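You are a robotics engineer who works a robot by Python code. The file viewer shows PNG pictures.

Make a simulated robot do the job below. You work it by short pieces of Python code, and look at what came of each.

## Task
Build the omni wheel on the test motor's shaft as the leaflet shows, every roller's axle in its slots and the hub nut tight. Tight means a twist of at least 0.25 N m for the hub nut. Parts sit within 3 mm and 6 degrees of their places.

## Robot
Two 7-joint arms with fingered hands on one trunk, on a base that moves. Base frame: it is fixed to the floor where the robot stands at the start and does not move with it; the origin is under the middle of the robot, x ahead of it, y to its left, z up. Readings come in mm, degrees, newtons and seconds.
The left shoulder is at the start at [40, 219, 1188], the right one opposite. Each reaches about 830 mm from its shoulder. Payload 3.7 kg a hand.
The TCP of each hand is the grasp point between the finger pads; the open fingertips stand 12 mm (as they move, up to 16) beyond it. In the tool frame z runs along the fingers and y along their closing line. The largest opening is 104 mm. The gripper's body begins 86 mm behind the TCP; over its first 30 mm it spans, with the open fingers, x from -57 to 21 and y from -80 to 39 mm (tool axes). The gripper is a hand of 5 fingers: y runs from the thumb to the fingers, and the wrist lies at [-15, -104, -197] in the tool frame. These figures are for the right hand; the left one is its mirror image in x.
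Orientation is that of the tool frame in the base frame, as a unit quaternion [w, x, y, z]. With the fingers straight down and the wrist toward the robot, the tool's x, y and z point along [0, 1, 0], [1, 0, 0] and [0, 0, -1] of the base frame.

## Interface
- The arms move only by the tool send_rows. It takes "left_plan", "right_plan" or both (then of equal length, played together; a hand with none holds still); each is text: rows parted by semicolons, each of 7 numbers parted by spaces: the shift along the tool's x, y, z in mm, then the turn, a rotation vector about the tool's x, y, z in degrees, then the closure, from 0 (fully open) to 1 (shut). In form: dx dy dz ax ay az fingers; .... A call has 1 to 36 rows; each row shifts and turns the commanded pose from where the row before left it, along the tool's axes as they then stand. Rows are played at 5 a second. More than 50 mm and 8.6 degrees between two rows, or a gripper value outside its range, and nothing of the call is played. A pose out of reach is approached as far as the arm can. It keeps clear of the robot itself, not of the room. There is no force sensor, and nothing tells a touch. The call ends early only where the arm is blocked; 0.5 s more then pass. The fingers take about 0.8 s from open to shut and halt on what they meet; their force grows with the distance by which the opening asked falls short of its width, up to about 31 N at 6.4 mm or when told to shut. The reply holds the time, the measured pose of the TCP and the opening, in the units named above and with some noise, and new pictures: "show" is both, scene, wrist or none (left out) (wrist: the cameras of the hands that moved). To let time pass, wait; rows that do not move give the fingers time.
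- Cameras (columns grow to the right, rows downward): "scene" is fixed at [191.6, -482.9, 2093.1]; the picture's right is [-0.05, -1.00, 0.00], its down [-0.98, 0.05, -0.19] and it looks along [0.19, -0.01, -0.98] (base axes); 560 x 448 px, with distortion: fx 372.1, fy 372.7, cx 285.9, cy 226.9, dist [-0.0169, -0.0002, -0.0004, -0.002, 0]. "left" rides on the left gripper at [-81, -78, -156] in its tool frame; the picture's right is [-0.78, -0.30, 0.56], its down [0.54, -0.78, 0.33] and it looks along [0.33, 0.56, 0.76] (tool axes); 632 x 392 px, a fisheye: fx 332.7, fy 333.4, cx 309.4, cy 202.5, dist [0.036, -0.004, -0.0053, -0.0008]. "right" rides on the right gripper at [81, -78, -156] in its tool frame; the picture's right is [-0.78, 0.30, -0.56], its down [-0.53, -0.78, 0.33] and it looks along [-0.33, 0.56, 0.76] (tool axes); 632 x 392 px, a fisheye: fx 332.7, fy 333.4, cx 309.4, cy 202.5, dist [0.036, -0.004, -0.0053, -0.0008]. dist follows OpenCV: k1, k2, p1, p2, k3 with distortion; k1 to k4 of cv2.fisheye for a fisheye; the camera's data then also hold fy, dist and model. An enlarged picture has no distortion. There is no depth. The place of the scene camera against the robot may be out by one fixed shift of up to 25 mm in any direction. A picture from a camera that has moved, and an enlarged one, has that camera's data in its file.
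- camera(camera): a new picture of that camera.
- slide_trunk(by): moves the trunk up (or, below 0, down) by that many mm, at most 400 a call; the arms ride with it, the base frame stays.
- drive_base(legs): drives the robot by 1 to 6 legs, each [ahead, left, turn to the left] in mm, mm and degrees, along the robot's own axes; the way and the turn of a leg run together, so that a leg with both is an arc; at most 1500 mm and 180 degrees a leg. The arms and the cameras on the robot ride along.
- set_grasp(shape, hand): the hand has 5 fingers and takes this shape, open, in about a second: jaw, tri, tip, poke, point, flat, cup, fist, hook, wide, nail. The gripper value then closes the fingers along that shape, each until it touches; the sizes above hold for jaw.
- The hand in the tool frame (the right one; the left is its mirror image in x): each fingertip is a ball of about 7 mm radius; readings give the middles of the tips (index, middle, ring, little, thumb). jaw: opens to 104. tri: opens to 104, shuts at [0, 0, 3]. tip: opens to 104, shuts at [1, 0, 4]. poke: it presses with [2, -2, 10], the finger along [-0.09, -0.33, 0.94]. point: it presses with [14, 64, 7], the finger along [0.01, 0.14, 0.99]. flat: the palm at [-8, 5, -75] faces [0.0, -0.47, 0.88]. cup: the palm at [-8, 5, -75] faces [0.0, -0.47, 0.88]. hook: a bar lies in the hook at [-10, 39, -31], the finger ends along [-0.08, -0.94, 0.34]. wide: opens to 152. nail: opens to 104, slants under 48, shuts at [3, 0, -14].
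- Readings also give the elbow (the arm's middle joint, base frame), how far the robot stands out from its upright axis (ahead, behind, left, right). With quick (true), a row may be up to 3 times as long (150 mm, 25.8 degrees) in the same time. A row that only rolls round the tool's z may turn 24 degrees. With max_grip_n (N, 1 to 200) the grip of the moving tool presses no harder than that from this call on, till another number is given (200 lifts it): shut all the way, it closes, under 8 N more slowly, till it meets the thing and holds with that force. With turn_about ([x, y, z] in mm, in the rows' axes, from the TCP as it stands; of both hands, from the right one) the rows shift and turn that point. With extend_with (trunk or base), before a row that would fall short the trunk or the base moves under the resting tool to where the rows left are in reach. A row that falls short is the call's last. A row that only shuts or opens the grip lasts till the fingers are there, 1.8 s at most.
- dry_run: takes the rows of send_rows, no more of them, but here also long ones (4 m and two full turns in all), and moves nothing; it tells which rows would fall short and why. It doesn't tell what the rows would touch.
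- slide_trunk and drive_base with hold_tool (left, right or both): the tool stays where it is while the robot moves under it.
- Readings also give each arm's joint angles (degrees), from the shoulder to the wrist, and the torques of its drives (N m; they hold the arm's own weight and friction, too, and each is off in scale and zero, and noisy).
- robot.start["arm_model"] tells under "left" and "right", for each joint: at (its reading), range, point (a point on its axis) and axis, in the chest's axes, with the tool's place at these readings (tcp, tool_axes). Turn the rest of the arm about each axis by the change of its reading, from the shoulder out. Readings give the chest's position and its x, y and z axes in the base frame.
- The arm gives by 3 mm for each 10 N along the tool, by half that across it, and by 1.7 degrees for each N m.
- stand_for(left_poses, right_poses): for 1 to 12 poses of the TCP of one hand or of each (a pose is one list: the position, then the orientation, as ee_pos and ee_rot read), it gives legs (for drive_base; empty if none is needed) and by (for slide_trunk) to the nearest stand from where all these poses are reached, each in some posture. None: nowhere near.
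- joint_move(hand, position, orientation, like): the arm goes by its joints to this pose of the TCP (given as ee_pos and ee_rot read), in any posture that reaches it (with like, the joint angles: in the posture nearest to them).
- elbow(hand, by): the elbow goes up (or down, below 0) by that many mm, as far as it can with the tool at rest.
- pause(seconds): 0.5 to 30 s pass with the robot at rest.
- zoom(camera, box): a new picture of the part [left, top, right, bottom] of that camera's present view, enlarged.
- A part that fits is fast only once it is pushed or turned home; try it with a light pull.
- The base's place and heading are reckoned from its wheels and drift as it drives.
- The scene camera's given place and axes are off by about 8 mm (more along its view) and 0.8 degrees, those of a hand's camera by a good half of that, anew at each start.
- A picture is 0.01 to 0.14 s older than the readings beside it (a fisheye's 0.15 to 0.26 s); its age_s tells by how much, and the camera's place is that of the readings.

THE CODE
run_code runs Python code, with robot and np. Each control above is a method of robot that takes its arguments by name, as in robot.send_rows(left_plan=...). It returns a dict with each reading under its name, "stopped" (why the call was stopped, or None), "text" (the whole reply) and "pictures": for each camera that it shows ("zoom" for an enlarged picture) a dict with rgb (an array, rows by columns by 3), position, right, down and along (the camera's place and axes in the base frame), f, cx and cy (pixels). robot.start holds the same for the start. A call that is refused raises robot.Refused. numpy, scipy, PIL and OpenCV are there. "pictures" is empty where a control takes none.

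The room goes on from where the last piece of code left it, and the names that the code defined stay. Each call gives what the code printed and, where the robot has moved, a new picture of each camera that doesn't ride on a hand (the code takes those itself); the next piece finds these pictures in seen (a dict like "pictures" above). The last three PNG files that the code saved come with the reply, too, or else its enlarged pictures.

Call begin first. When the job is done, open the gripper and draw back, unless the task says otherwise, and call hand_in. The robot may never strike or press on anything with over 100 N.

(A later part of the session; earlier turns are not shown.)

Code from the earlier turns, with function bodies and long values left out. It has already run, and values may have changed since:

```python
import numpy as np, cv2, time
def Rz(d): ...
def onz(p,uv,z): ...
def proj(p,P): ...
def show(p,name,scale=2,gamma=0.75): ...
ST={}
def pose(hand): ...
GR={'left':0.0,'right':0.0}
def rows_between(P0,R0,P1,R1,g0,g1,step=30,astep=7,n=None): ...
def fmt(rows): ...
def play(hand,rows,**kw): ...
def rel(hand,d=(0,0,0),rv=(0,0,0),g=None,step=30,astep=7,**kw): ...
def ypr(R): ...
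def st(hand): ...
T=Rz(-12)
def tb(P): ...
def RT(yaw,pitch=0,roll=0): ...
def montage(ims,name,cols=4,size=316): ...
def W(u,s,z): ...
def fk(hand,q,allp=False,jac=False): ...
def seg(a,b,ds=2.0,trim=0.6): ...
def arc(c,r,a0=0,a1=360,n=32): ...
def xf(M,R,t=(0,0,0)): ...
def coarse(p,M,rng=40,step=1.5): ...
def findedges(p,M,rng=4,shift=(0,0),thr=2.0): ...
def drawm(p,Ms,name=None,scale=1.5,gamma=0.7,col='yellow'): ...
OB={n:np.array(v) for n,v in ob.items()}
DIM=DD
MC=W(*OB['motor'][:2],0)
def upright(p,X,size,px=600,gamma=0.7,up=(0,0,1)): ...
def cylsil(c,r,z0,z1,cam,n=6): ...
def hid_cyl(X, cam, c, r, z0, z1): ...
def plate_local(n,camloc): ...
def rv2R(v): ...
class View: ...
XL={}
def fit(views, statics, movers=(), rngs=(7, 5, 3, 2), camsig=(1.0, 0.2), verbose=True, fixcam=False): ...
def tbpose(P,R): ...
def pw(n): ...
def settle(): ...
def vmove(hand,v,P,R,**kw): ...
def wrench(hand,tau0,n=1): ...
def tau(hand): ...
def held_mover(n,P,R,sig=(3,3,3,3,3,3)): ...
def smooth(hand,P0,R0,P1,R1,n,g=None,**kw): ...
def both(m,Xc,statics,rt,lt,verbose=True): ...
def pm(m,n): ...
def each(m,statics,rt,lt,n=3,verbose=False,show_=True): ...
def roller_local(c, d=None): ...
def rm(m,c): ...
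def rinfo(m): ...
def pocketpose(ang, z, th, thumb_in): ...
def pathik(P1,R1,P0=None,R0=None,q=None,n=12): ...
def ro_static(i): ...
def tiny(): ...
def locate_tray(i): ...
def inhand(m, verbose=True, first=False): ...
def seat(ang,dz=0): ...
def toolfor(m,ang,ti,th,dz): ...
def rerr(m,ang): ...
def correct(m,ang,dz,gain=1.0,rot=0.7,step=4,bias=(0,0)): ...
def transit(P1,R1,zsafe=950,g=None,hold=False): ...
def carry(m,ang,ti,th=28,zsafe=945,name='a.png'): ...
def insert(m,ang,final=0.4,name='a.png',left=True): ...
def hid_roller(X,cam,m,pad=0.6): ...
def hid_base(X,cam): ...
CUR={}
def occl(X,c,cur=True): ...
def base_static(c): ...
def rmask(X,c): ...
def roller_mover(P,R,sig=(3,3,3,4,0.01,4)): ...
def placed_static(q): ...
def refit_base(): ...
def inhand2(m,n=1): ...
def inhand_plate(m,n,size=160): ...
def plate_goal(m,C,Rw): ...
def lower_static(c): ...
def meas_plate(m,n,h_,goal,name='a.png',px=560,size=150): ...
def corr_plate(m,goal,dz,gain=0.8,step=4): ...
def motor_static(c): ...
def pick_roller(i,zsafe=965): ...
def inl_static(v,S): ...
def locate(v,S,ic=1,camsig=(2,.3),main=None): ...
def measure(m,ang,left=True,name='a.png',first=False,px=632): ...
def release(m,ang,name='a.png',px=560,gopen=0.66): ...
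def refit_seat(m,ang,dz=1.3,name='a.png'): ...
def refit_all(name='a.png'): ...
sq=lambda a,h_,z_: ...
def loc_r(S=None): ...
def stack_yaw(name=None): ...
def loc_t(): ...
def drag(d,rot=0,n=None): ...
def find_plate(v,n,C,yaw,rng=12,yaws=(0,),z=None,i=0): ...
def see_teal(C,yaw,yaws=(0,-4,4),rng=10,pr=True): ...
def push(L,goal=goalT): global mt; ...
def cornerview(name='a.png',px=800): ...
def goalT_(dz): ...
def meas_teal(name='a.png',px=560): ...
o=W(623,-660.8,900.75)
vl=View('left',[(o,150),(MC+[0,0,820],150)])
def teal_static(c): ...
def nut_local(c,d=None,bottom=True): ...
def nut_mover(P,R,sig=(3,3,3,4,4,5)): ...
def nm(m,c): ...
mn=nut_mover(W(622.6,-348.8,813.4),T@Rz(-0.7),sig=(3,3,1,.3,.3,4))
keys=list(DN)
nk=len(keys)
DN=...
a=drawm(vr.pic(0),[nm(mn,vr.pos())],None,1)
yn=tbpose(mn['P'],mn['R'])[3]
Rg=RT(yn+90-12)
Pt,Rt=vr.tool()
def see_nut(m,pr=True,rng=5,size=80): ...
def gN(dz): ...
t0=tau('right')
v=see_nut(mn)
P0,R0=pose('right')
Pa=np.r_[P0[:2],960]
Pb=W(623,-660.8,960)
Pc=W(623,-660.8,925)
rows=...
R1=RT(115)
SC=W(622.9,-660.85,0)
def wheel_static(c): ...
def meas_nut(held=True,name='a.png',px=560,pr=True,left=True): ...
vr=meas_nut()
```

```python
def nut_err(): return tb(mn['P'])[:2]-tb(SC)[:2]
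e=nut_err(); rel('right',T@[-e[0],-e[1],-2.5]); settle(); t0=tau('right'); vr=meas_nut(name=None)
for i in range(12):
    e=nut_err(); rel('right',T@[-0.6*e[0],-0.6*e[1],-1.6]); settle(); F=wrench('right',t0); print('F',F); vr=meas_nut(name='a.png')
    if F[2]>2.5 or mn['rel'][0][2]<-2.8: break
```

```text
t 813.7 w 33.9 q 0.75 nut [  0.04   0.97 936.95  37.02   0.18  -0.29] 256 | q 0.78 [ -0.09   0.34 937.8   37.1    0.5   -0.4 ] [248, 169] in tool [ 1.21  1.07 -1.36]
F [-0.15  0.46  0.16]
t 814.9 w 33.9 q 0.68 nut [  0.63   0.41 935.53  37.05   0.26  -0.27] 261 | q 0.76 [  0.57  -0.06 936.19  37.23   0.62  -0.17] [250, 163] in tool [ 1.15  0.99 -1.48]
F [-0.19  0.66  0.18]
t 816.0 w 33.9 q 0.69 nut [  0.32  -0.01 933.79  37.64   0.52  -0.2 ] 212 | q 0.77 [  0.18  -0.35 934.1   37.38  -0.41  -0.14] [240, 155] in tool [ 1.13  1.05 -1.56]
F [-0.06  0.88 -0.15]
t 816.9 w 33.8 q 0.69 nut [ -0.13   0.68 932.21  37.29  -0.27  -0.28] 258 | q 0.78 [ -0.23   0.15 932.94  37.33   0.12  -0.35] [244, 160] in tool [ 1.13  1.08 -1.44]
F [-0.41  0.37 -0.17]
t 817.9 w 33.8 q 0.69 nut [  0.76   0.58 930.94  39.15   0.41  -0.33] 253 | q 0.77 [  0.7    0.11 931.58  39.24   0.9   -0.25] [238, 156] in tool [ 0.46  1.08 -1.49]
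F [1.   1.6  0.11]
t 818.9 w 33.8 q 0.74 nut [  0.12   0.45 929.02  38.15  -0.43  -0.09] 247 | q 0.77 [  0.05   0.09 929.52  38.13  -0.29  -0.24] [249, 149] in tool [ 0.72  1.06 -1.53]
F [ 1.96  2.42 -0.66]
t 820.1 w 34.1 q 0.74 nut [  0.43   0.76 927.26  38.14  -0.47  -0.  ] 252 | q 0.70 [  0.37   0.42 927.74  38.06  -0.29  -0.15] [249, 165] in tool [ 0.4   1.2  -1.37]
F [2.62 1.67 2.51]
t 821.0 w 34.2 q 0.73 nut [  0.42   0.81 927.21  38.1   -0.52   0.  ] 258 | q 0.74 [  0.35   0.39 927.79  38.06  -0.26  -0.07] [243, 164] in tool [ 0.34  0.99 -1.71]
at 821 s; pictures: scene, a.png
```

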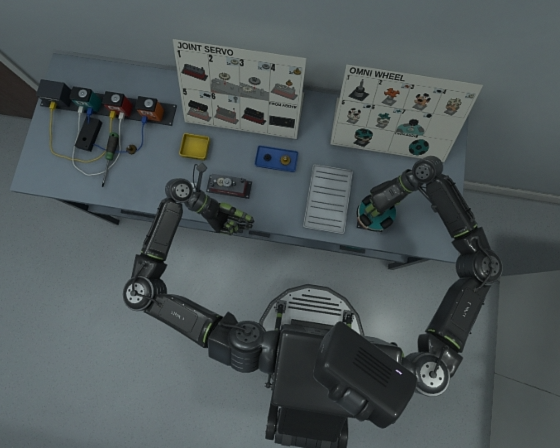

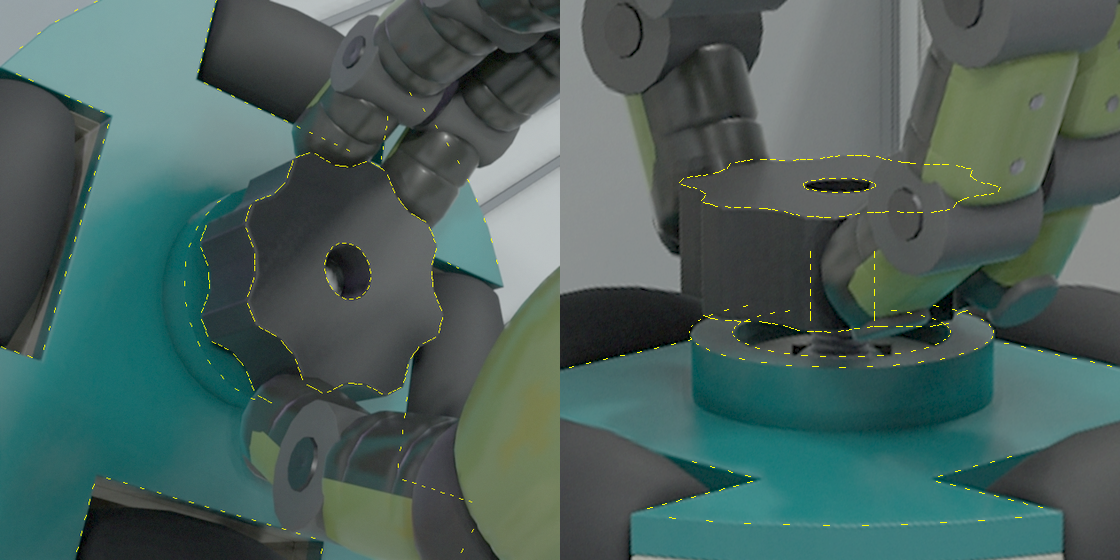

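```python
PITCH=1.25
def turn(deg,shift=(0,0,0),n=None,c=None):
    # clockwise from above by deg about the nut's axis (in-tool point c); shift in base axes
    P0,R0=pose('right'); c=np.array([0.6,1.1,0]) if c is None else c; n=n or int(np.ceil(abs(deg)/8)); rows=[]; R=R0.copy(); dR=rv2R([0,0,deg/n])
    for i in range(n):
        rows.append(list(c-dR@c+R.T@np.array(shift,float)/n)+[0,0,deg/n,GR['right']]); R=R@dR
    return play('right',rows)
rel('right',T@[0.8,0.5,0]); settle(); print(wrench('right',t0))
NAX=np.array([0.35,0.3]); want=np.array([0.7,1.1,-1.7])
def nut_turned(deg): mn['R']=Rz(-deg)@mn['R']
def hand_err():
    Pt,Rt=mn['tool']; C=np.r_[(SC+T@np.r_[NAX,0])[:2],mn['P'][2]]; return C-(Pt+Rt@want)
LOG=[]
for i in range(5):
    sh=0.6*hand_err()*[1,1,1]-[0,0,PITCH*40/360] if i else np.array([0,0,-0.14])
    r=turn(40,sh); settle()
    if r['stopped']: break
    nut_turned(40); vr=meas_nut(held=False,name='a.png'); print('   yaw',ypr(mn['tool'][1]),'hand err',hand_err(),ST['right_joint torques'],np.round(ST['right_joint angles']))
    if ST['right_width']<29: break
```

```text
[0.62 1.23 3.09]
t 823.8 w 34.4 q 0.68 nut [  0.8    0.61 927.15  -1.92  -0.55   0.51] 258 | q 0.76 [  0.52   0.39 927.63  -1.9   -0.28   0.24] [259, 128] in tool [ 1.01  0.2  -1.73]
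   yaw [75.21 -0.33 -0.27] hand err [-0.72 -0.85  0.02] [18.52, -0.06, 9.91, 0.25, 0.16, 0.65, 0.28] [ 82.  42. -78.  90. 108. -68. -43.]
t 825.8 w 34.5 q 0.72 nut [  0.76   0.4  927.18 -40.57  -0.33   0.27] 251 | q 0.77 [  0.53   0.4  927.49 -40.74  -0.29   0.  ] [250, 186] in tool [ 1.08  0.26 -1.78]
   yaw [35.24 -0.01 -0.17] hand err [-1.1  -0.23  0.08] [16.56, 0.04, 10.6, -0.5, -0.46, 1.0, 0.22] [ 87.  48. -86. 108.  79. -56.  16.]
t 827.8 w 34.6 q 0.65 nut [  0.79   0.02 926.68 -79.95  -0.68   0.38] 249 | q 0.71 [  0.39   0.34 927.36 -79.82  -0.15   0.04] [240, 231] in tool [ 0.55  0.32 -2.38]
   yaw [-4.84 -0.26  0.03] hand err [-0.84 -0.12  0.67] [17.29, -0.54, 10.72, -0.52, -0.91, 0.85, 0.3] [ 89.  42. -88. 116.  55. -78.  71.]
t 829.7 w 34.5 q 0.74 nut [   0.52    0.04  926.96 -122.15   -0.14    0.06] 243 | q 0.70 [   0.47    0.2   927.18 -122.15   -0.07    0.03] [246, 215] in tool [ 0.92  0.41 -1.46]
   yaw [-45.13   0.01   0.09] hand err [-0.43  0.76 -0.24] [18.96, 0.35, 9.97, -1.24, -1.23, -0.07, 0.31] [  90.   29.  -90.  110.   56. -105.  110.]
t 831.6 w 34.2 q 0.61 nut [   0.2    -0.01  926.46 -159.84   -0.54    0.41] 247 | q 0.72 [   0.34    0.29  926.94 -159.74   -0.19    0.38] [243, 138] in tool [ 0.99  0.33 -1.89]
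   yaw [-84.83  -0.37   0.06] hand err [0.23 0.81 0.18] [19.35, 3.06, 8.63, -1.76, -1.02, -0.81, 0.24] [ 101.   16. -103.   92.   80. -111.  146.]
at 832 s; pictures: scene, a.png
```

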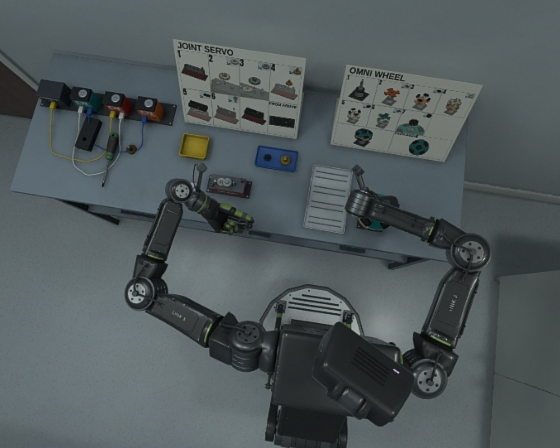

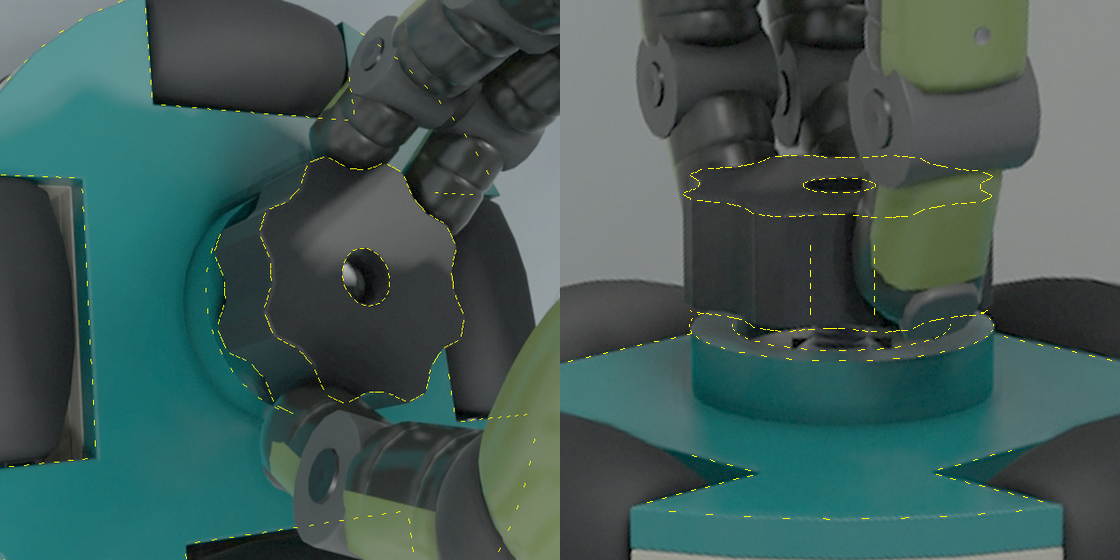

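```python
NUT={'yaw':-159.74,'z':926.94}
def nut_yaw_update():
    y=tbpose(mn['P'],mn['R'])[3]; d=(y-NUT['yaw']+22.5)%45-22.5; return d
def regrasp(yaw_near=105,gmax=7,phase=0.0):
    play('right',[[0]*6+[g] for g in (0.68,0.6,0.53,0.5)]); settle()
    vr=meas_nut(held=False,name=None,pr=False,left=False)
    y=tbpose(mn['P'],mn['R'])[3]-12+phase; y1=y+45*np.round((yaw_near-y)/45); y0=ypr(mn['tool'][1])[0]
    rel('right',[0,0,1.5]); r=turn(-(y1-y0),n=int(np.ceil(abs(y1-y0)/14))+0); settle()
    for i in range(2):
        vr=meas_nut(held=False,name=None,pr=False,left=(i==1)); Pt,Rt=mn['tool']; e=hand_err(); R1=RT(y1)
        if i==1 and np.linalg.norm(e)<0.8: break
        play('right',rows_between(Pt,Rt,Pt+e*[.9,.9,1],R1,GR['right'],GR['right'])); settle()
    play('right',[[0]*6+[g] for g in (0.58,0.63,0.68,0.8,1.0)],max_grip_n=gmax); settle()
    vr=meas_nut(held=False,name=None); return vr
want=np.array([0.3,0.9,-1.6]); NAX=np.array([0.4,0.3])
def stroke(nseg=4,seg=45,zstop=923.75):
    for i in range(nseg):
        y0=tbpose(mn['P'],mn['R'])[3]
        r=turn(seg,0.6*hand_err()-[0,0,1.4*seg/360]); settle()
        if r['stopped']: return False
        nut_turned(seg); vr=meas_nut(held=False,name='a.png',pr=False,px=450); p=tbpose(mn['P'],mn['R']); d=(y0-p[3])%360; NUT['yaw']-=d
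        print('  t',ST['time_s'],'w',ST['right_width'],'hand',ypr(mn['tool'][1])[0].round(1),'turned %.1f total %.0f z %.2f'%(d,NUT['yaw'],p[2]),'tilt',p[4:],'in tool',mn['rel'][0])
        if p[2]<zstop or abs(d-seg)>7 or ST['right_width']<29: return False
    return True
regrasp(); ok=stroke()
if ok: regrasp(); ok=stroke()
```

```text
t 843.3 w 31.4 q 0.64 nut [   0.69    1.    926.11 -159.67    0.53   -0.01] 243 | q 0.75 [   0.5     0.81  926.41 -160.41    1.42    0.57] [232, 93] in tool [ 0.2   0.83 -1.22]
  t 845.5 w 31.4 hand 53.5 turned 43.3 total -203 z 926.94 tilt [ 0.05 -0.19] in tool [ 0.72  0.03 -1.42]
  t 847.6 w 31.9 hand 8.5 turned 45.1 total -248 z 926.78 tilt [ 0.04 -0.08] in tool [ 1.08 -0.18 -1.79]
  t 849.7 w 32.3 hand -36.4 turned 44.8 total -293 z 926.57 tilt [0.09 0.  ] in tool [ 0.38 -0.02 -1.23]
  t 852.5 w 33.2 hand -81.3 turned 44.9 total -338 z 926.41 tilt [ 0.36 -0.18] in tool [ 0.71 -0.04 -1.9 ]
t 863.7 w 33.4 q 0.62 nut [  0.64   1.01 925.47  21.68  -0.74   0.08] 251 | q 0.72 [  0.52   0.77 925.81  21.34  -1.15  -0.11] [249, 91] in tool [ 0.49  0.98 -1.6 ]
  t 865.7 w 32.4 hand 54.8 turned 42.7 total -381 z 926.35 tilt [-0.14  0.27] in tool [ 0.62  0.11 -1.5 ]
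  t 867.7 w 32.7 hand 9.5 turned 46.5 total -427 z 926.14 tilt [-0.07  0.09] in tool [ 1.33 -0.13 -1.83]
  t 869.9 w 33.7 hand -35.2 turned 43.2 total -470 z 925.95 tilt [-0.1  0. ] in tool [ 0.77  0.25 -1.32]
  t 872.0 w 33.7 hand -80.4 turned 44.9 total -515 z 925.74 tilt [-0.31  0.21] in tool [ 0.79  0.28 -2.26]
at 872 s; pictures: scene, a.png
```

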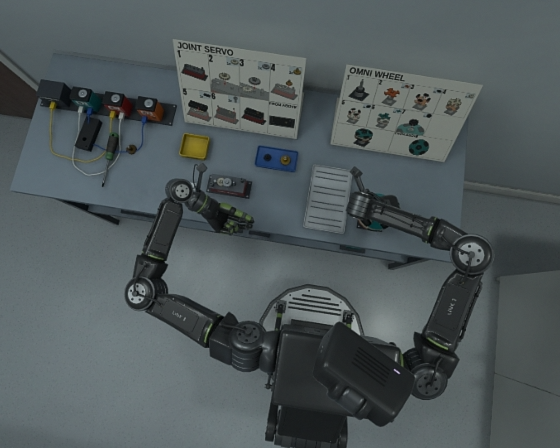

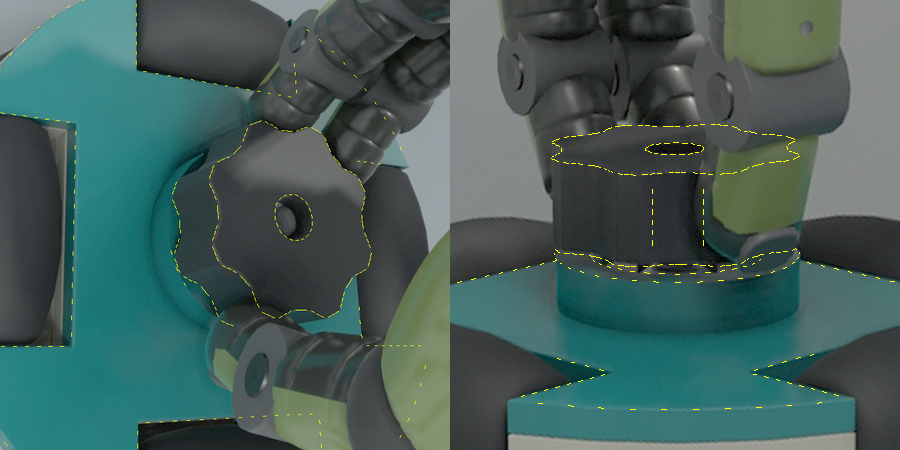

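```python
for s_ in range(3):
    regrasp(); ok=stroke()
    if not ok: break
```

```text
t 883.1 w 34.8 q 0.65 nut [   0.57    0.8   925.25 -155.87    0.7     0.02] 243 | q 0.75 [   0.47    0.53  925.65 -155.79    0.44   -0.01] [249, 127] in tool [-0.13  1.31 -1.39]
  t 885.5 w 33.4 hand 57.6 turned 44.3 total -559 z 925.70 tilt [-0.01 -0.27] in tool [ 0.36  0.45 -1.23]
  t 887.6 w 33.8 hand 12.6 turned 43.2 total -602 z 925.53 tilt [ 0.18 -0.12] in tool [ 0.02  0.32 -1.52]
  t 889.8 w 33.8 hand -32.6 turned 44.8 total -647 z 925.35 tilt [0.13 0.12] in tool [-0.2  -0.13 -1.14]
  t 891.9 w 34.3 hand -77.6 turned 45.8 total -693 z 925.12 tilt [ 0.42 -0.23] in tool [ 0.24  0.25 -1.68]
t 902.3 w 33.9 q 0.66 nut [  0.61   0.86 924.51  26.11  -0.64   0.04] 241 | q 0.76 [  0.45   0.43 925.12  26.16  -0.27   0.06] [236, 130] in tool [ 0.34  1.22 -1.64]
  t 905.2 w 34.0 hand 59.7 turned 42.8 total -736 z 924.98 tilt [0.05 0.15] in tool [ 0.5   0.28 -1.83]
  t 907.5 w 33.8 hand 14.2 turned 45.1 total -781 z 924.85 tilt [-0.21  0.19] in tool [ 0.1   0.43 -1.71]
  t 909.7 w 33.9 hand -30.7 turned 46.1 total -827 z 924.62 tilt [-0.16  0.01] in tool [ 0.18  0.31 -1.43]
  t 911.9 w 33.9 hand -75.6 turned 43.6 total -871 z 924.46 tilt [-0.34  0.23] in tool [ 0.09  0.1  -1.65]
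t 923.3 w 32.5 q 0.69 nut [   0.52    0.7   924.14 -151.12    0.33   -0.08] 247 | q 0.81 [   0.44    0.4   924.55 -151.1     0.04   -0.07] [241, 138] in tool [ 0.28  1.25 -1.73]
  t 925.5 w 32.4 hand 62.1 turned 43.6 total -914 z 924.26 tilt [-0.03 -0.06] in tool [ 0.5   0.83 -1.76]
  t 927.7 w 32.9 hand 17.0 turned 45.7 total -960 z 924.24 tilt [ 0.22 -0.16] in tool [ 0.23  0.49 -1.61]
  t 929.8 w 32.6 hand -28.1 turned 45.0 total -1005 z 924.02 tilt [0.16 0.05] in tool [ 0.56  0.13 -1.26]
  t 931.9 w 32.9 hand -73.0 turned 43.1 total -1048 z 923.83 tilt [ 0.29 -0.24] in tool [ 0.25  0.39 -1.25]
at 932 s; pictures: scene, a.png
```

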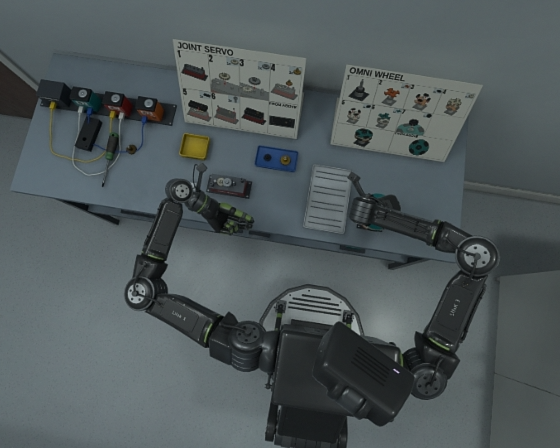

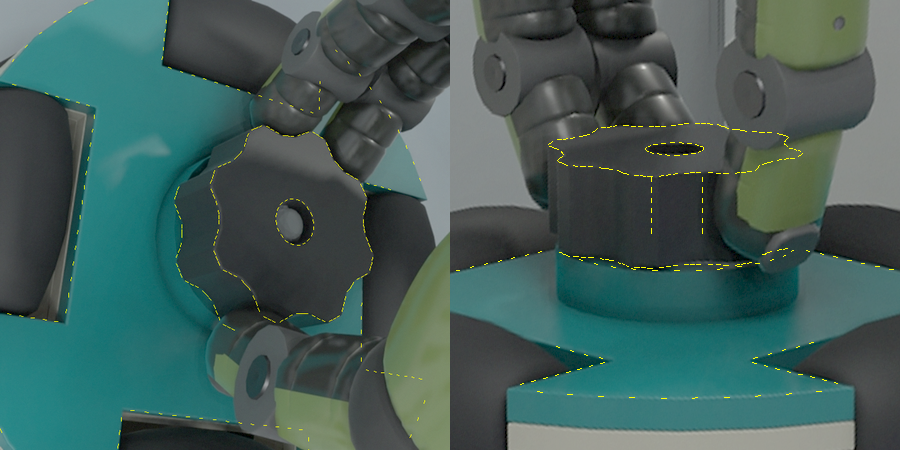

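```python
def taus(n=1):
    L=[tau('right')]
    for i in range(n-1): settle(); L.append(tau('right'))
    return np.array(L)
def fine(nseg,seg=22.5,lagmax=5):
    lag=0
    for i in range(nseg):
        y0=tbpose(mn['P'],mn['R'])[3]
        r=turn(seg,0.5*hand_err()-[0,0,1.25*seg/360]); settle()
        if r['stopped']: return False
        nut_turned(seg*0.8); vr=meas_nut(held=False,name='a.png',pr=False,px=450); p=tbpose(mn['P'],mn['R']); d=(y0-p[3]+90)%360-90; NUT['yaw']-=d
        hy=ypr(mn['tool'][1])[0]; ry=ypr(pose('right')[1])[0]; lag=(p[3]-12-hy+22.5)%45-22.5
        print('  t',ST['time_s'],'w',ST['right_width'],'hand %.1f wheel %.1f turned %.1f total %.0f lag %.1f z %.2f'%(hy,ry-hy,d,NUT['yaw'],lag,p[2]),'in tool',mn['rel'][0],ST['right_joint torques'][4:])
        if lag>lagmax or abs(ry-hy)>1.2 or ST['right_width']<27: return False
    return True
regrasp(gmax=12); ok=fine(8)
```

```text
t 944.4 w 33.6 q 0.68 nut [  0.53   0.83 923.29  31.7   -0.53   0.01] 243 | q 0.78 [  0.39   0.41 923.87  31.72  -0.31  -0.13] [237, 159] in tool [ 0.2   1.26 -1.47]
  t 946.0 w 33.0 hand 87.5 wheel 0.1 turned 21.5 total -1069 lag 0.8 z 923.26 in tool [ 0.24  1.23 -0.44] [0.27, 0.42, 0.25]
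  t 947.6 w 31.0 hand 64.9 wheel 0.2 turned 21.8 total -1091 lag 1.6 z 923.40 in tool [-0.    0.99 -0.46] [0.06, 0.05, 0.28]
  t 949.2 w 31.6 hand 42.5 wheel 0.2 turned 23.3 total -1115 lag 0.6 z 923.61 in tool [ 0.2   0.6  -0.87] [-0.3, 0.71, 0.17]
  t 950.7 w 31.9 hand 19.7 wheel 0.1 turned 22.3 total -1137 lag 1.1 z 923.57 in tool [ 0.3   0.51 -1.21] [-0.5, 0.29, 0.13]
  t 952.3 w 31.8 hand -2.7 wheel 0.1 turned 22.7 total -1160 lag 0.7 z 923.47 in tool [ 0.92  0.08 -1.46] [-0.86, -0.12, 0.19]
  t 953.7 w 31.8 hand -25.1 wheel 0.2 turned 21.9 total -1182 lag 1.2 z 923.35 in tool [ 0.41  0.15 -1.49] [-0.77, 0.04, 0.25]
  t 955.2 w 31.3 hand -47.4 wheel 0.1 turned 21.6 total -1203 lag 1.9 z 923.29 in tool [ 0.33  0.46 -1.07] [-0.83, -0.35, 0.24]
  t 956.8 w 32.0 hand -70.2 wheel 0.2 turned 24.4 total -1228 lag 0.4 z 923.16 in tool [ 0.6   0.33 -1.32] [-0.7, -0.56, 0.19]
at 957 s; pictures: scene, a.png
```

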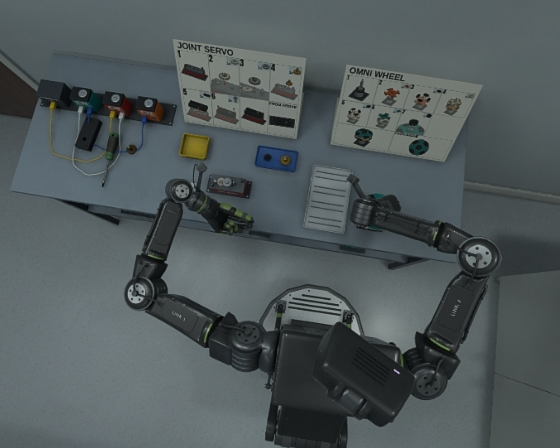

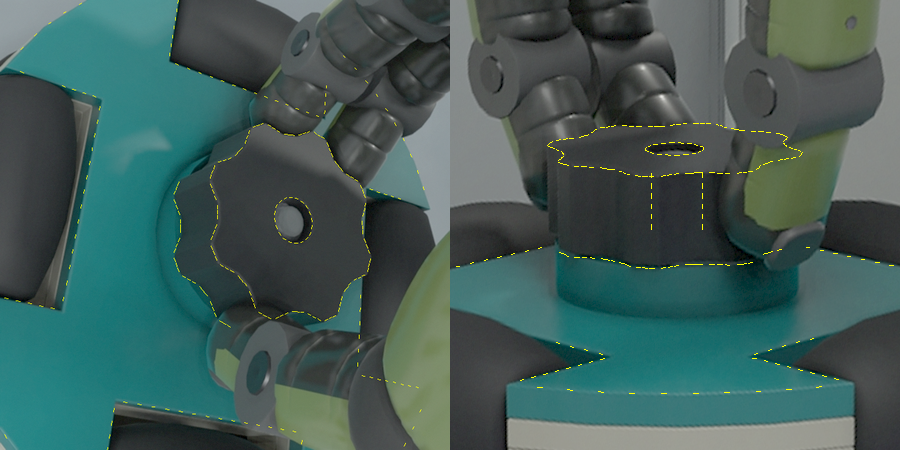

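```python
import inspect
print(st('right'))
tiny()
```

```text
right P [ 470.  -774.8  923.2] ypr [-70.08   0.04  -0.23] w 32.0 q [111, 16, -116, 99, 83, -95, 138] t 956.8
None
at 957 s; pictures: t.png
```

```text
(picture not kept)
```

```python
vr=regrasp(yaw_near=75,gmax=15)
print(st('right')); print(taus(4).mean(0))
fine(6,seg=12,lagmax=4)
```

```text
t 967.3 w 34.4 q 0.63 nut [   0.86    0.54  922.76 -147.7     0.59   -0.24] 253 | q 0.78 [   0.55    0.38  923.22 -147.67    0.15   -0.12] [249, 140] in tool [-0.    0.59 -2.03]
right P [ 472.5 -778.2  923.7] ypr [65.29  0.05  0.22] w 34.4 q [103, 44, -107, 95, 120, -49, -37] t 967.3
None
[18.29 -0.38 10.81 -1.64 -0.09  0.58  0.18]
  t 970.2 w 33.5 hand 53.2 wheel 0.0 turned 10.1 total -1238 lag 2.0 z 923.22 in tool [-0.09  0.72 -1.49] [-0.32, 0.95, 0.2]
  t 971.5 w 31.9 hand 41.3 wheel -0.0 turned 11.2 total -1249 lag 2.8 z 923.14 in tool [ 0.09  0.47 -1.48] [-0.62, 1.24, 0.16]
  t 972.8 w 31.7 hand 29.0 wheel 0.0 turned 12.3 total -1261 lag 2.7 z 923.14 in tool [ 0.31  0.41 -1.64] [-0.68, 0.57, 0.15]
  t 974.2 w 33.0 hand 17.0 wheel 0.0 turned 13.9 total -1275 lag 0.8 z 923.10 in tool [ 0.93  0.66 -1.59] [-0.82, -0.16, 0.14]
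  t 975.6 w 31.3 hand 5.1 wheel 0.1 turned 9.4 total -1284 lag 3.4 z 923.07 in tool [ 0.49  0.34 -1.81] [-0.97, -0.17, 0.16]
  t 976.8 w 31.8 hand -6.7 wheel 0.1 turned 12.5 total -1297 lag 2.7 z 923.03 in tool [ 0.61  0.29 -1.7 ] [-0.8, -0.4, 0.17]
at 977 s; pictures: scene, a.png
```

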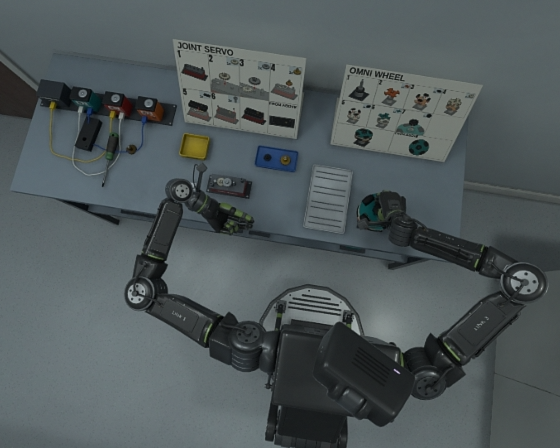

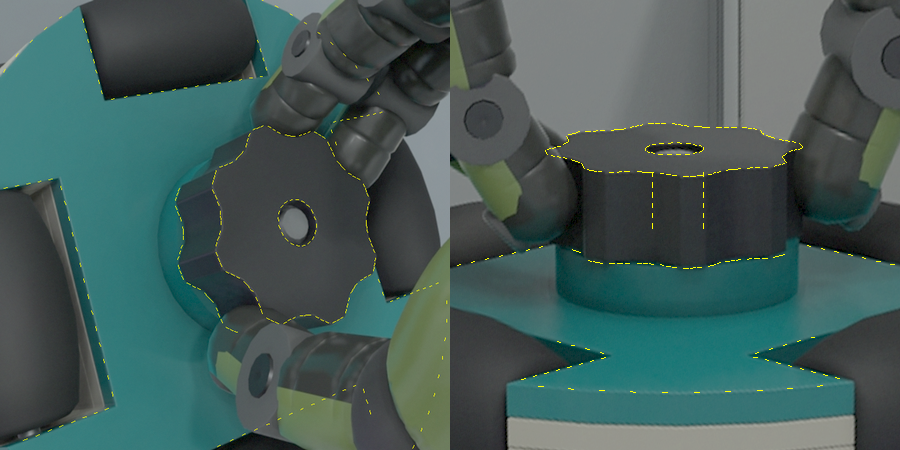

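```python
fine(6,seg=10,lagmax=4.5)
```

```text
t 978.1 w 33.1 hand -17.0 wheel -0.0 turned 9.7 total -1307 lag 3.2 z 922.97 in tool [ 0.52  0.57 -1.8 ] [-0.73, -0.12, 0.22]
  t 979.4 w 32.8 hand -26.9 wheel 0.1 turned 10.0 total -1317 lag 3.1 z 922.91 in tool [ 0.62  0.38 -1.65] [-0.98, -0.58, 0.16]
  t 980.6 w 32.3 hand -36.5 wheel -0.0 turned 10.0 total -1327 lag 2.7 z 922.91 in tool [ 0.27  0.56 -1.03] [-0.78, -0.73, 0.16]
  t 982.0 w 33.1 hand -47.0 wheel 0.2 turned 10.2 total -1337 lag 3.0 z 922.89 in tool [ 0.45  0.77 -1.38] [-0.48, -0.53, 0.17]
  t 983.3 w 33.1 hand -57.0 wheel 0.2 turned 10.0 total -1347 lag 3.0 z 922.83 in tool [ 0.19  0.62 -1.42] [-0.7, -0.69, 0.14]
  t 984.6 w 31.7 hand -66.7 wheel 0.2 turned 9.9 total -1357 lag 2.9 z 922.78 in tool [ 0.28  0.75 -1.37] [-0.42, -1.07, 0.13]
at 985 s; pictures: scene, a.png
```

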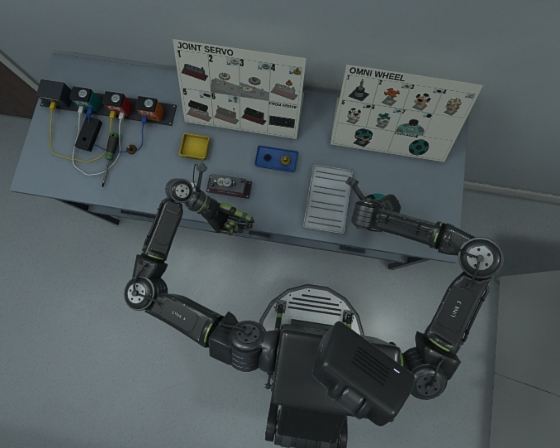

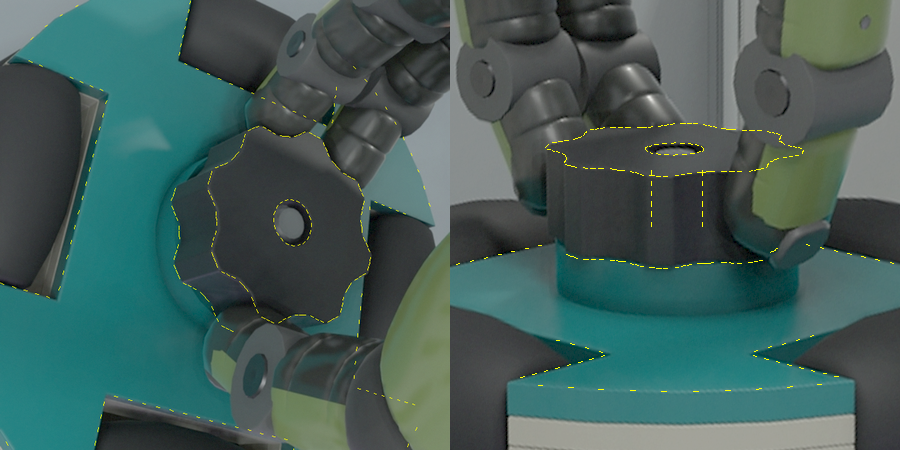

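```python
vr=regrasp(yaw_near=75,gmax=15)
print(st('right')); print(taus(4).mean(0))
fine(9,seg=15,lagmax=4.5)
```

```text
t 995.8 w 33.3 q 0.64 nut [  0.92   0.67 922.16  83.19  -0.37  -0.44] 249 | q 0.78 [  0.54   0.39 922.79  83.28  -0.24   0.01] [245, 127] in tool [ 0.54  1.21 -2.03]
right P [ 472.4 -779.   921.4] ypr [71.47  0.09  0.57] w 33.3 q [99, 43, -103, 91, 122, -55, -45] t 995.8
None
[18.12 -0.62 10.43 -1.16  0.12  0.38  0.22]
  t 999.3 w 31.8 hand 56.3 wheel 0.0 turned 14.5 total -1371 lag 0.4 z 922.84 in tool [ 0.37  1.14 -1.47] [0.27, 0.81, 0.3]
  t 1000.6 w 31.6 hand 41.6 wheel 0.1 turned 14.5 total -1386 lag 0.6 z 922.76 in tool [ 0.47  1.2  -1.3 ] [-0.05, 1.33, 0.28]
  t 1002.0 w 31.5 hand 26.5 wheel -0.0 turned 15.7 total -1401 lag -0.0 z 922.78 in tool [ 0.71  0.71 -1.33] [-0.32, 1.49, 0.36]
  t 1003.5 w 31.5 hand 11.6 wheel -0.2 turned 14.2 total -1416 lag 0.7 z 922.77 in tool [ 0.55  0.84 -1.29] [-0.59, 0.99, 0.33]
  t 1004.7 w 31.5 hand -2.9 wheel -0.2 turned 13.4 total -1429 lag 1.8 z 922.75 in tool [ 0.56  0.68 -1.51] [-0.87, 0.66, 0.32]
  t 1005.9 w 31.4 hand -17.8 wheel -0.4 turned 13.5 total -1443 lag 3.1 z 922.73 in tool [ 0.29  0.82 -1.37] [-1.08, 0.34, 0.41]
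  t 1007.2 w 31.5 hand -32.8 wheel -0.3 turned 13.8 total -1456 lag 4.3 z 922.75 in tool [-0.11  1.24 -1.26] [-0.91, 0.12, 0.41]
  t 1008.4 w 31.5 hand -47.4 wheel -0.7 turned 14.0 total -1470 lag 4.9 z 922.76 in tool [ 0.46  1.18 -1.11] [-1.06, -0.55, 0.4]
at 1008 s; pictures: scene, a.png
```

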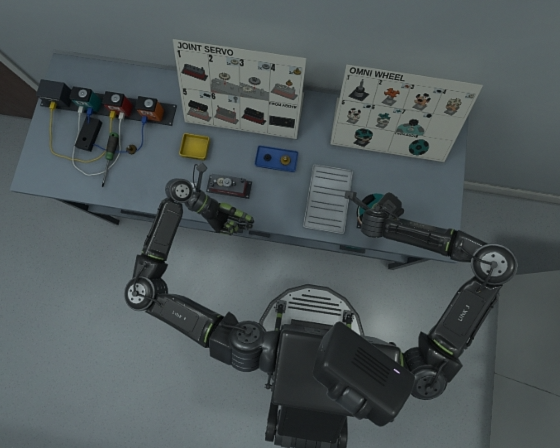

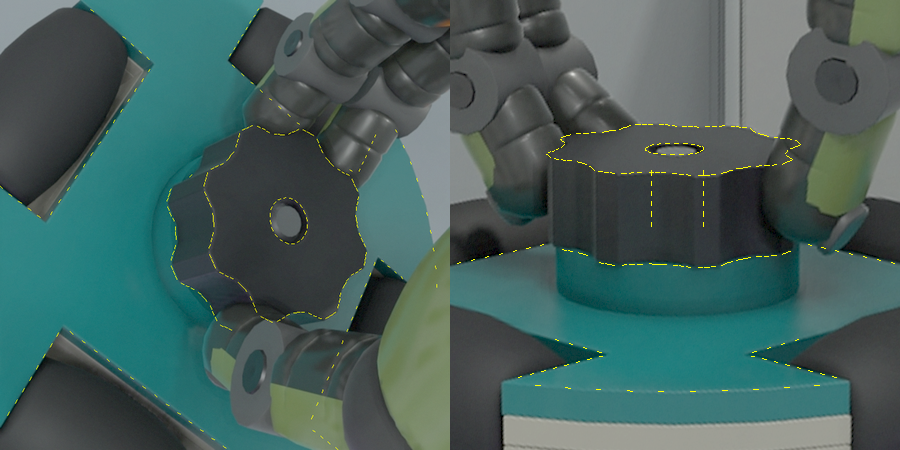

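```python
def sample(n=10):
    L=[];Pq=[]
    for i in range(n):
        settle(); L.append(tau('right')); Pq.append(np.r_[pose('right')[0],ypr(pose('right')[1])])
    return np.array(L),np.array(Pq)
def w6(A,B):
    q=np.array(ST['right_joint angles']); _,_,J=fk('right',q,jac=True); J=J*180/np.pi; J[:3]/=1000; J[3:]/=200
    d=A.mean(0)-B.mean(0); sg=np.sqrt(A.var(0)/len(A)+B.var(0)/len(B))+np.array([.1,.1,.06,.06,.02,.02,.01])
    M=J.T/sg[:,None]; Pri=np.diag([1/5,1/5,1/5,1/.1,1/.1,1/2.]); H=M.T@M+Pri.T@Pri; x=np.linalg.solve(H,M.T@(d/sg)); C=np.array(ST['chest axes']).T
    print('dtau',d.round(2),'F by hand',(C@x[:3]).round(2),'M by hand',(C@x[3:]).round(3),'sd Mz',np.sqrt(np.linalg.inv(H)[5,5]).round(3))
    return C@x[3:]
A,PA=sample(10); print(A.mean(0),A.std(0),PA.mean(0),PA.std(0))
play('right',[[0]*6+[g] for g in (0.68,0.6,0.53,0.5)]); settle()
B,PB=sample(10); print(B.mean(0),B.std(0),PB.mean(0),PB.std(0))
w6(A,B)
vr=meas_nut(held=False); print('hand',ypr(mn['tool'][1]),ypr(pose('right')[1]))
```

```text
[19.59  1.02  9.22 -3.43 -1.17 -0.45  0.44] [0.16 0.33 0.15 0.14 0.03 0.08 0.02] [ 470.04 -775.58  922.57  -48.06    0.31   -0.37] [0.1  0.06 0.05 0.   0.05 0.02]
[17.66  0.65  7.92 -2.43 -0.78 -0.52  0.22] [0.18 0.25 0.2  0.1  0.03 0.02 0.02] [ 469.8  -776.24  921.9   -48.42    0.38   -0.35] [0.   0.05 0.   0.   0.   0.  ]
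dtau [ 1.93  0.37  1.3  -1.   -0.39  0.07  0.22] F by hand [1.44 0.74 3.83] M by hand [ 0.1   0.09 -0.17] sd Mz 0.049
t 1021.7 w 50.9 q 0.45 nut [  0.3    0.27 922.53 -32.19  -0.29  -0.35] 260 | q 0.66 [  0.29   0.47 922.84 -32.23   0.09  -0.01] [235, 232] in tool [ 0.08  0.17 -1.37]
hand [-48.16   0.43  -0.52] [-48.42   0.38  -0.35]
at 1022 s; pictures: scene, a.png
```

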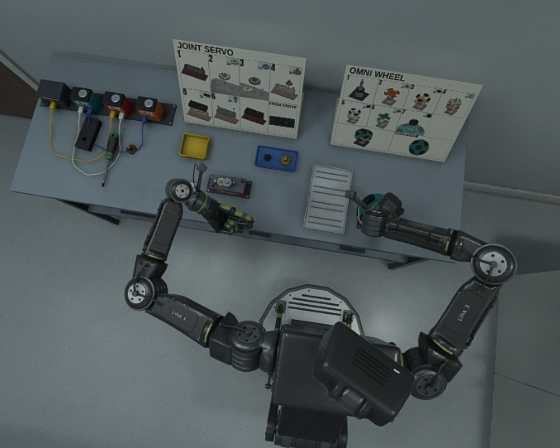

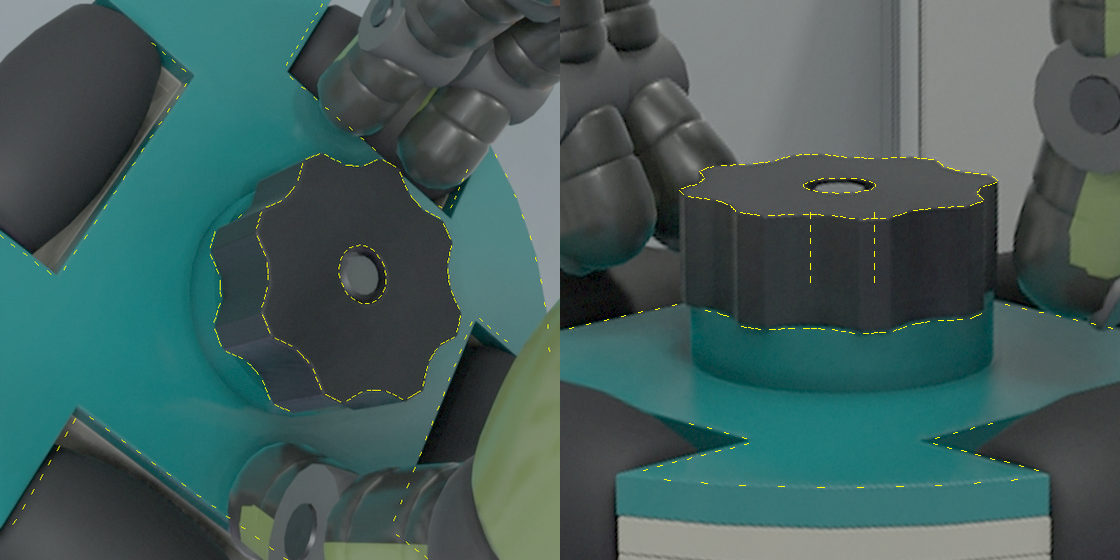

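```python
vr=regrasp(yaw_near=65,gmax=27)
print(st('right')); print(taus(4).mean(0))
fine(7,seg=15,lagmax=8)
```

```text
t 1031.6 w 30.5 q 0.41 nut [  1.03   0.36 921.84 -31.93  -0.39   0.45] 245 | q 0.70 [  0.45   0.26 922.67 -31.88   0.01   0.02] [227, 144] in tool [ 0.41  1.29 -0.78]
right P [ 470.7 -779.   923. ] ypr [45.08  0.56  0.14] w 30.5 q [110, 45, -116, 104, 103, -39, -2] t 1031.6
None
[16.55 -2.1   9.77 -1.77 -0.27  0.78  0.2 ]
  t 1034.5 w 27.9 hand 31.0 wheel -0.5 turned 7.6 total -1478 lag 7.6 z 922.70 in tool [ 0.15 -0.   -0.93] [-0.5, 0.94, 0.35]
  t 1035.8 w 27.6 hand 15.6 wheel -0.3 turned 11.1 total -1489 lag 11.8 z 922.75 in tool [ 0.98  0.85 -0.79] [-0.53, 0.55, 0.41]
at 1036 s; pictures: scene, a.png
```

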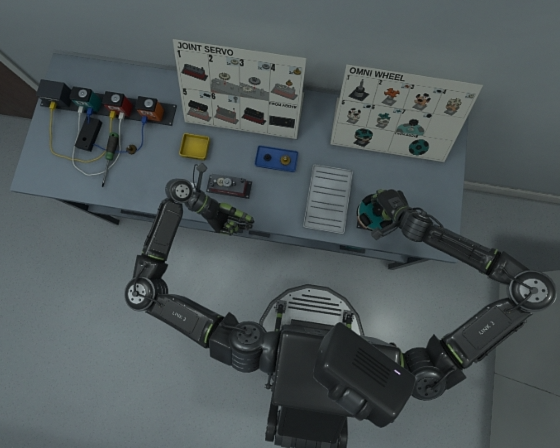

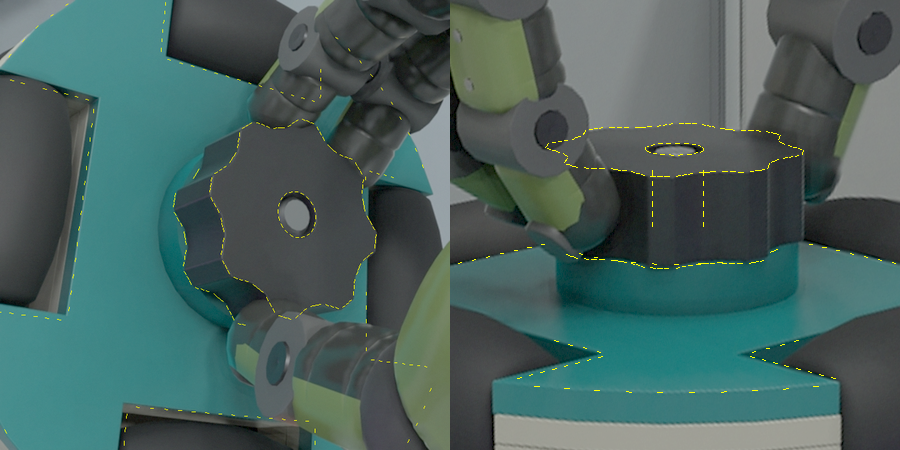

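```python
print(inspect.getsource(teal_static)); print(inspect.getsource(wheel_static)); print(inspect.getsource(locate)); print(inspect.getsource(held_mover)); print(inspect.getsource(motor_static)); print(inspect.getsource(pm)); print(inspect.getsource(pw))
print(OB)
settle()
o=W(*OB['cream'][:3]); vl=View('left',[(o,190)])
show(upright(vl.pic(0),o-[0,0,10],190,900),'a.png',1,0.6) if False else drawm(upright(vl.pic(0),o-[0,0,10],190,900),[wheel_static(vl.pos()),motor_static(vl.pos())],'a.png',1,0.6)
```

```text
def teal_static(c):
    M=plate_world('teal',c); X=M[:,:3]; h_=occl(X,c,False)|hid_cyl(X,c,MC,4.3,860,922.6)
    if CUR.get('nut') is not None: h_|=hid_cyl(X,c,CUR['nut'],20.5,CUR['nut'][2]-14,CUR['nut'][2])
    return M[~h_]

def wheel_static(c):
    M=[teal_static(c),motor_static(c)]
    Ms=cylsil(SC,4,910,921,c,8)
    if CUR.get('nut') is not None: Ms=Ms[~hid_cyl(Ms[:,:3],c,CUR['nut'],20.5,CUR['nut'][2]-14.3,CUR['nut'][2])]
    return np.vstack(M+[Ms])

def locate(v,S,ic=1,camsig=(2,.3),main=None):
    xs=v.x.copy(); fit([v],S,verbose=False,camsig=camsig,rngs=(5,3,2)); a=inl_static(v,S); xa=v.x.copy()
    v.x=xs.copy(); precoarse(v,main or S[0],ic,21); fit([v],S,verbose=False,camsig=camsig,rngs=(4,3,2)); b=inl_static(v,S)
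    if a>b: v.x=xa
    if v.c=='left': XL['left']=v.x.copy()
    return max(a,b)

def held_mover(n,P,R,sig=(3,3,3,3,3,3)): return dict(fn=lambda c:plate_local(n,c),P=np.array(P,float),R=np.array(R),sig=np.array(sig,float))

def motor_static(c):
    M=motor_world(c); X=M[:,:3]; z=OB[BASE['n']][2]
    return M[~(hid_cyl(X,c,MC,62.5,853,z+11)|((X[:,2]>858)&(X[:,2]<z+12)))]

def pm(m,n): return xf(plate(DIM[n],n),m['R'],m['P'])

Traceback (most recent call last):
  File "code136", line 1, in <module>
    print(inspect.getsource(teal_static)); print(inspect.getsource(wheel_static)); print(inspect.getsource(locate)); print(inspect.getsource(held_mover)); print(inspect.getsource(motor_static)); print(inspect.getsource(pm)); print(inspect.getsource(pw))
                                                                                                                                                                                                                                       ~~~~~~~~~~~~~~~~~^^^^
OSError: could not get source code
at 1036 s; pictures: none, as the robot has not moved
```

```python
print(OB)
settle()
o=W(*OB['cream'][:3]); vl=View('left',[(o,190)])
drawm(upright(vl.pic(0),o-[0,0,10],190,900),[wheel_static(vl.pos()),motor_static(vl.pos())],'a.png',1,0.6)
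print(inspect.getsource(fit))
```

```text
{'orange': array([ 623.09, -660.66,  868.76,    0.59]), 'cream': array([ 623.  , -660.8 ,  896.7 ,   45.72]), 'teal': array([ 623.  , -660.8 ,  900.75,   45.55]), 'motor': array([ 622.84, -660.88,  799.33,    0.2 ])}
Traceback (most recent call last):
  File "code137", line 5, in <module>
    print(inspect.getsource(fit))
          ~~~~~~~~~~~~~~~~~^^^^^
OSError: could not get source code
at 1036 s; pictures: scene, a.png
```

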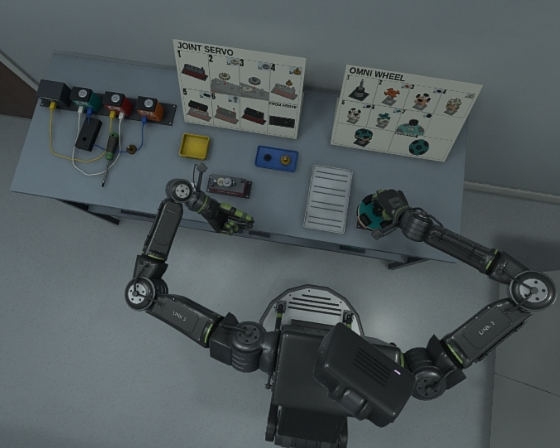

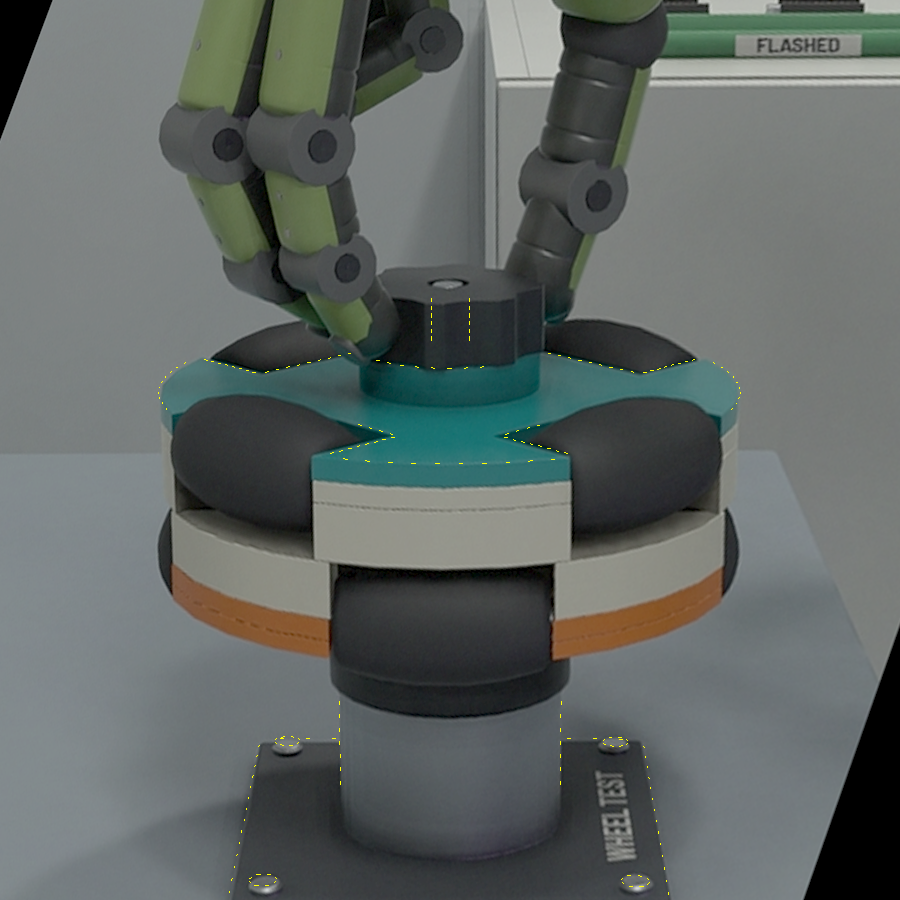

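```python
print(DIM)
def teal_yaw(name=None,upd_=True):
    o=W(*OB['teal'][:3]); vl=View('left',[(o,150),(MC+[0,0,820],150)]); best=None; y0=OB['teal'][3]; x0=vl.x.copy()
    for dy in np.arange(-2,2.1,1.0):
        vl.x=x0.copy(); OB['teal'][3]=y0+dy
        fit([vl],[teal_static,motor_static],verbose=False,camsig=(2,.3),rngs=(4,3,2)); a=inl_static(vl,[teal_static,motor_static])
        if best is None or a>best[0]: best=(a,y0+dy,vl.x.copy())
    vl.x=best[2]; OB['teal'][3]=best[1]
    def fn(c): 
        return plate_local('teal',c)
    for i in range(2):
        m=held_mover('teal',o,T@Rz(OB['teal'][3]),sig=(.1,.1,.1,.1,.1,2)); fit([vl],[],[m],verbose=False,fixcam=True,rngs=(3,2,2)); p=tbpose(m['P'],m['R'])
        OB['teal'][3]=p[3]; fit([vl],[teal_static,motor_static],verbose=False,camsig=(2,.3),rngs=(3,2))
    a=inl_static(vl,[teal_static,motor_static]); XL['left']=vl.x.copy()
    if not upd_: OB['teal'][3]=y0
    if name: drawm(upright(vl.pic(0),o,140,700),[wheel_static(vl.pos())],name,1,0.6)
    return p[3],a
print(teal_yaw('a.png')); print(teal_yaw()); print(stack_yaw())
A,PA=sample(8); print(A.mean(0),PA.mean(0))
```

```text
{'orange': {'ri': np.float64(35.592086830804114), 'hw': np.float64(21.75397086912486), 'rs': np.float64(49.30204146863315), 'sw': np.float64(2.421378730674631), 'sd': np.float64(26.75527745579839), 'Ro': np.float64(60.593389084661375), 'hb': np.float64(10.063698234890849), 'rb': np.float64(12.954111560470999), 'sq': np.float64(6.366941185665101)}, 'cream': {'ri': np.float64(35.592086830804114), 'hw': np.float64(21.75397086912486), 'rs': np.float64(49.30204146863315), 'sw': np.float64(2.421378730674631), 'sd': np.float64(26.75527745579839), 'Ro': np.float64(60.593389084661375), 'hb': np.float64(10.044119627401159), 'rb': np.float64(12.938384964925836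), 'sq': np.float64(6.380734207833839)}, 'teal': {'ri': 35.59, 'hw': 21.75, 'rs': np.float64(49.30204146863315), 'sw': np.float64(2.421378730674631), 'sd': np.float64(26.75527745579839), 'Ro': np.float64(60.593389084661375), 'hb': np.float64(8.26878637366713), 'rb': np.float64(19.07401047400415), 'sq': np.float64(13.636805453768337)}, 'motor': {'bw': np.float64(45.01620753958333), 'bh': np.float64(4.091394416355597), 'bo': np.float64(38.28754067348947), 'boh': np.float64(6.062882048296077), 'bor': np.float64(2.8378986293666215), 'ch': np.float64(61.31189613125842), 'cr': np.float64(15.02456328539917), 'th': np.float64(122.60089001919818), 'tr': np.float64(3.9968026140741957), 'mh': np.float64(50.929223012503), 'mr': np.float64(25.738759205160072)}, 'roller': {'L': np.float64(20.981804696014777), 'r0': np.float64(12.706422298294177), 'r1': np.float64(8.029794740929605), 'La': np.float64(26.05674233234917), 'ra': 1.8, 'k1': np.float64(12.75400793686991), 'k2': np.float64(12.636834280402883), 'k3': np.float64(12.144477389077403), 'k4': np.float64(11.743802091680587), 'k5': np.float64(10.94677068225346), 'k6': np.float64(10.249008074933023)}}
(np.float64(43.34141167780053), np.float64(0.80625))
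(np.float64(43.301483494860356), np.float64(0.8))
q 0.85 cream [ 622.86 -660.75  896.53   47.15    0.02   -0.16] [np.int64(167)]
[ 622.86 -660.75  896.53   47.15    0.02   -0.16]
[15.21 -3.26  9.62 -1.82 -0.45  0.96  0.54] [ 470.64 -778.45  923.01   15.29    0.2    -0.3 ]
at 1040 s; pictures: scene, a.png
```

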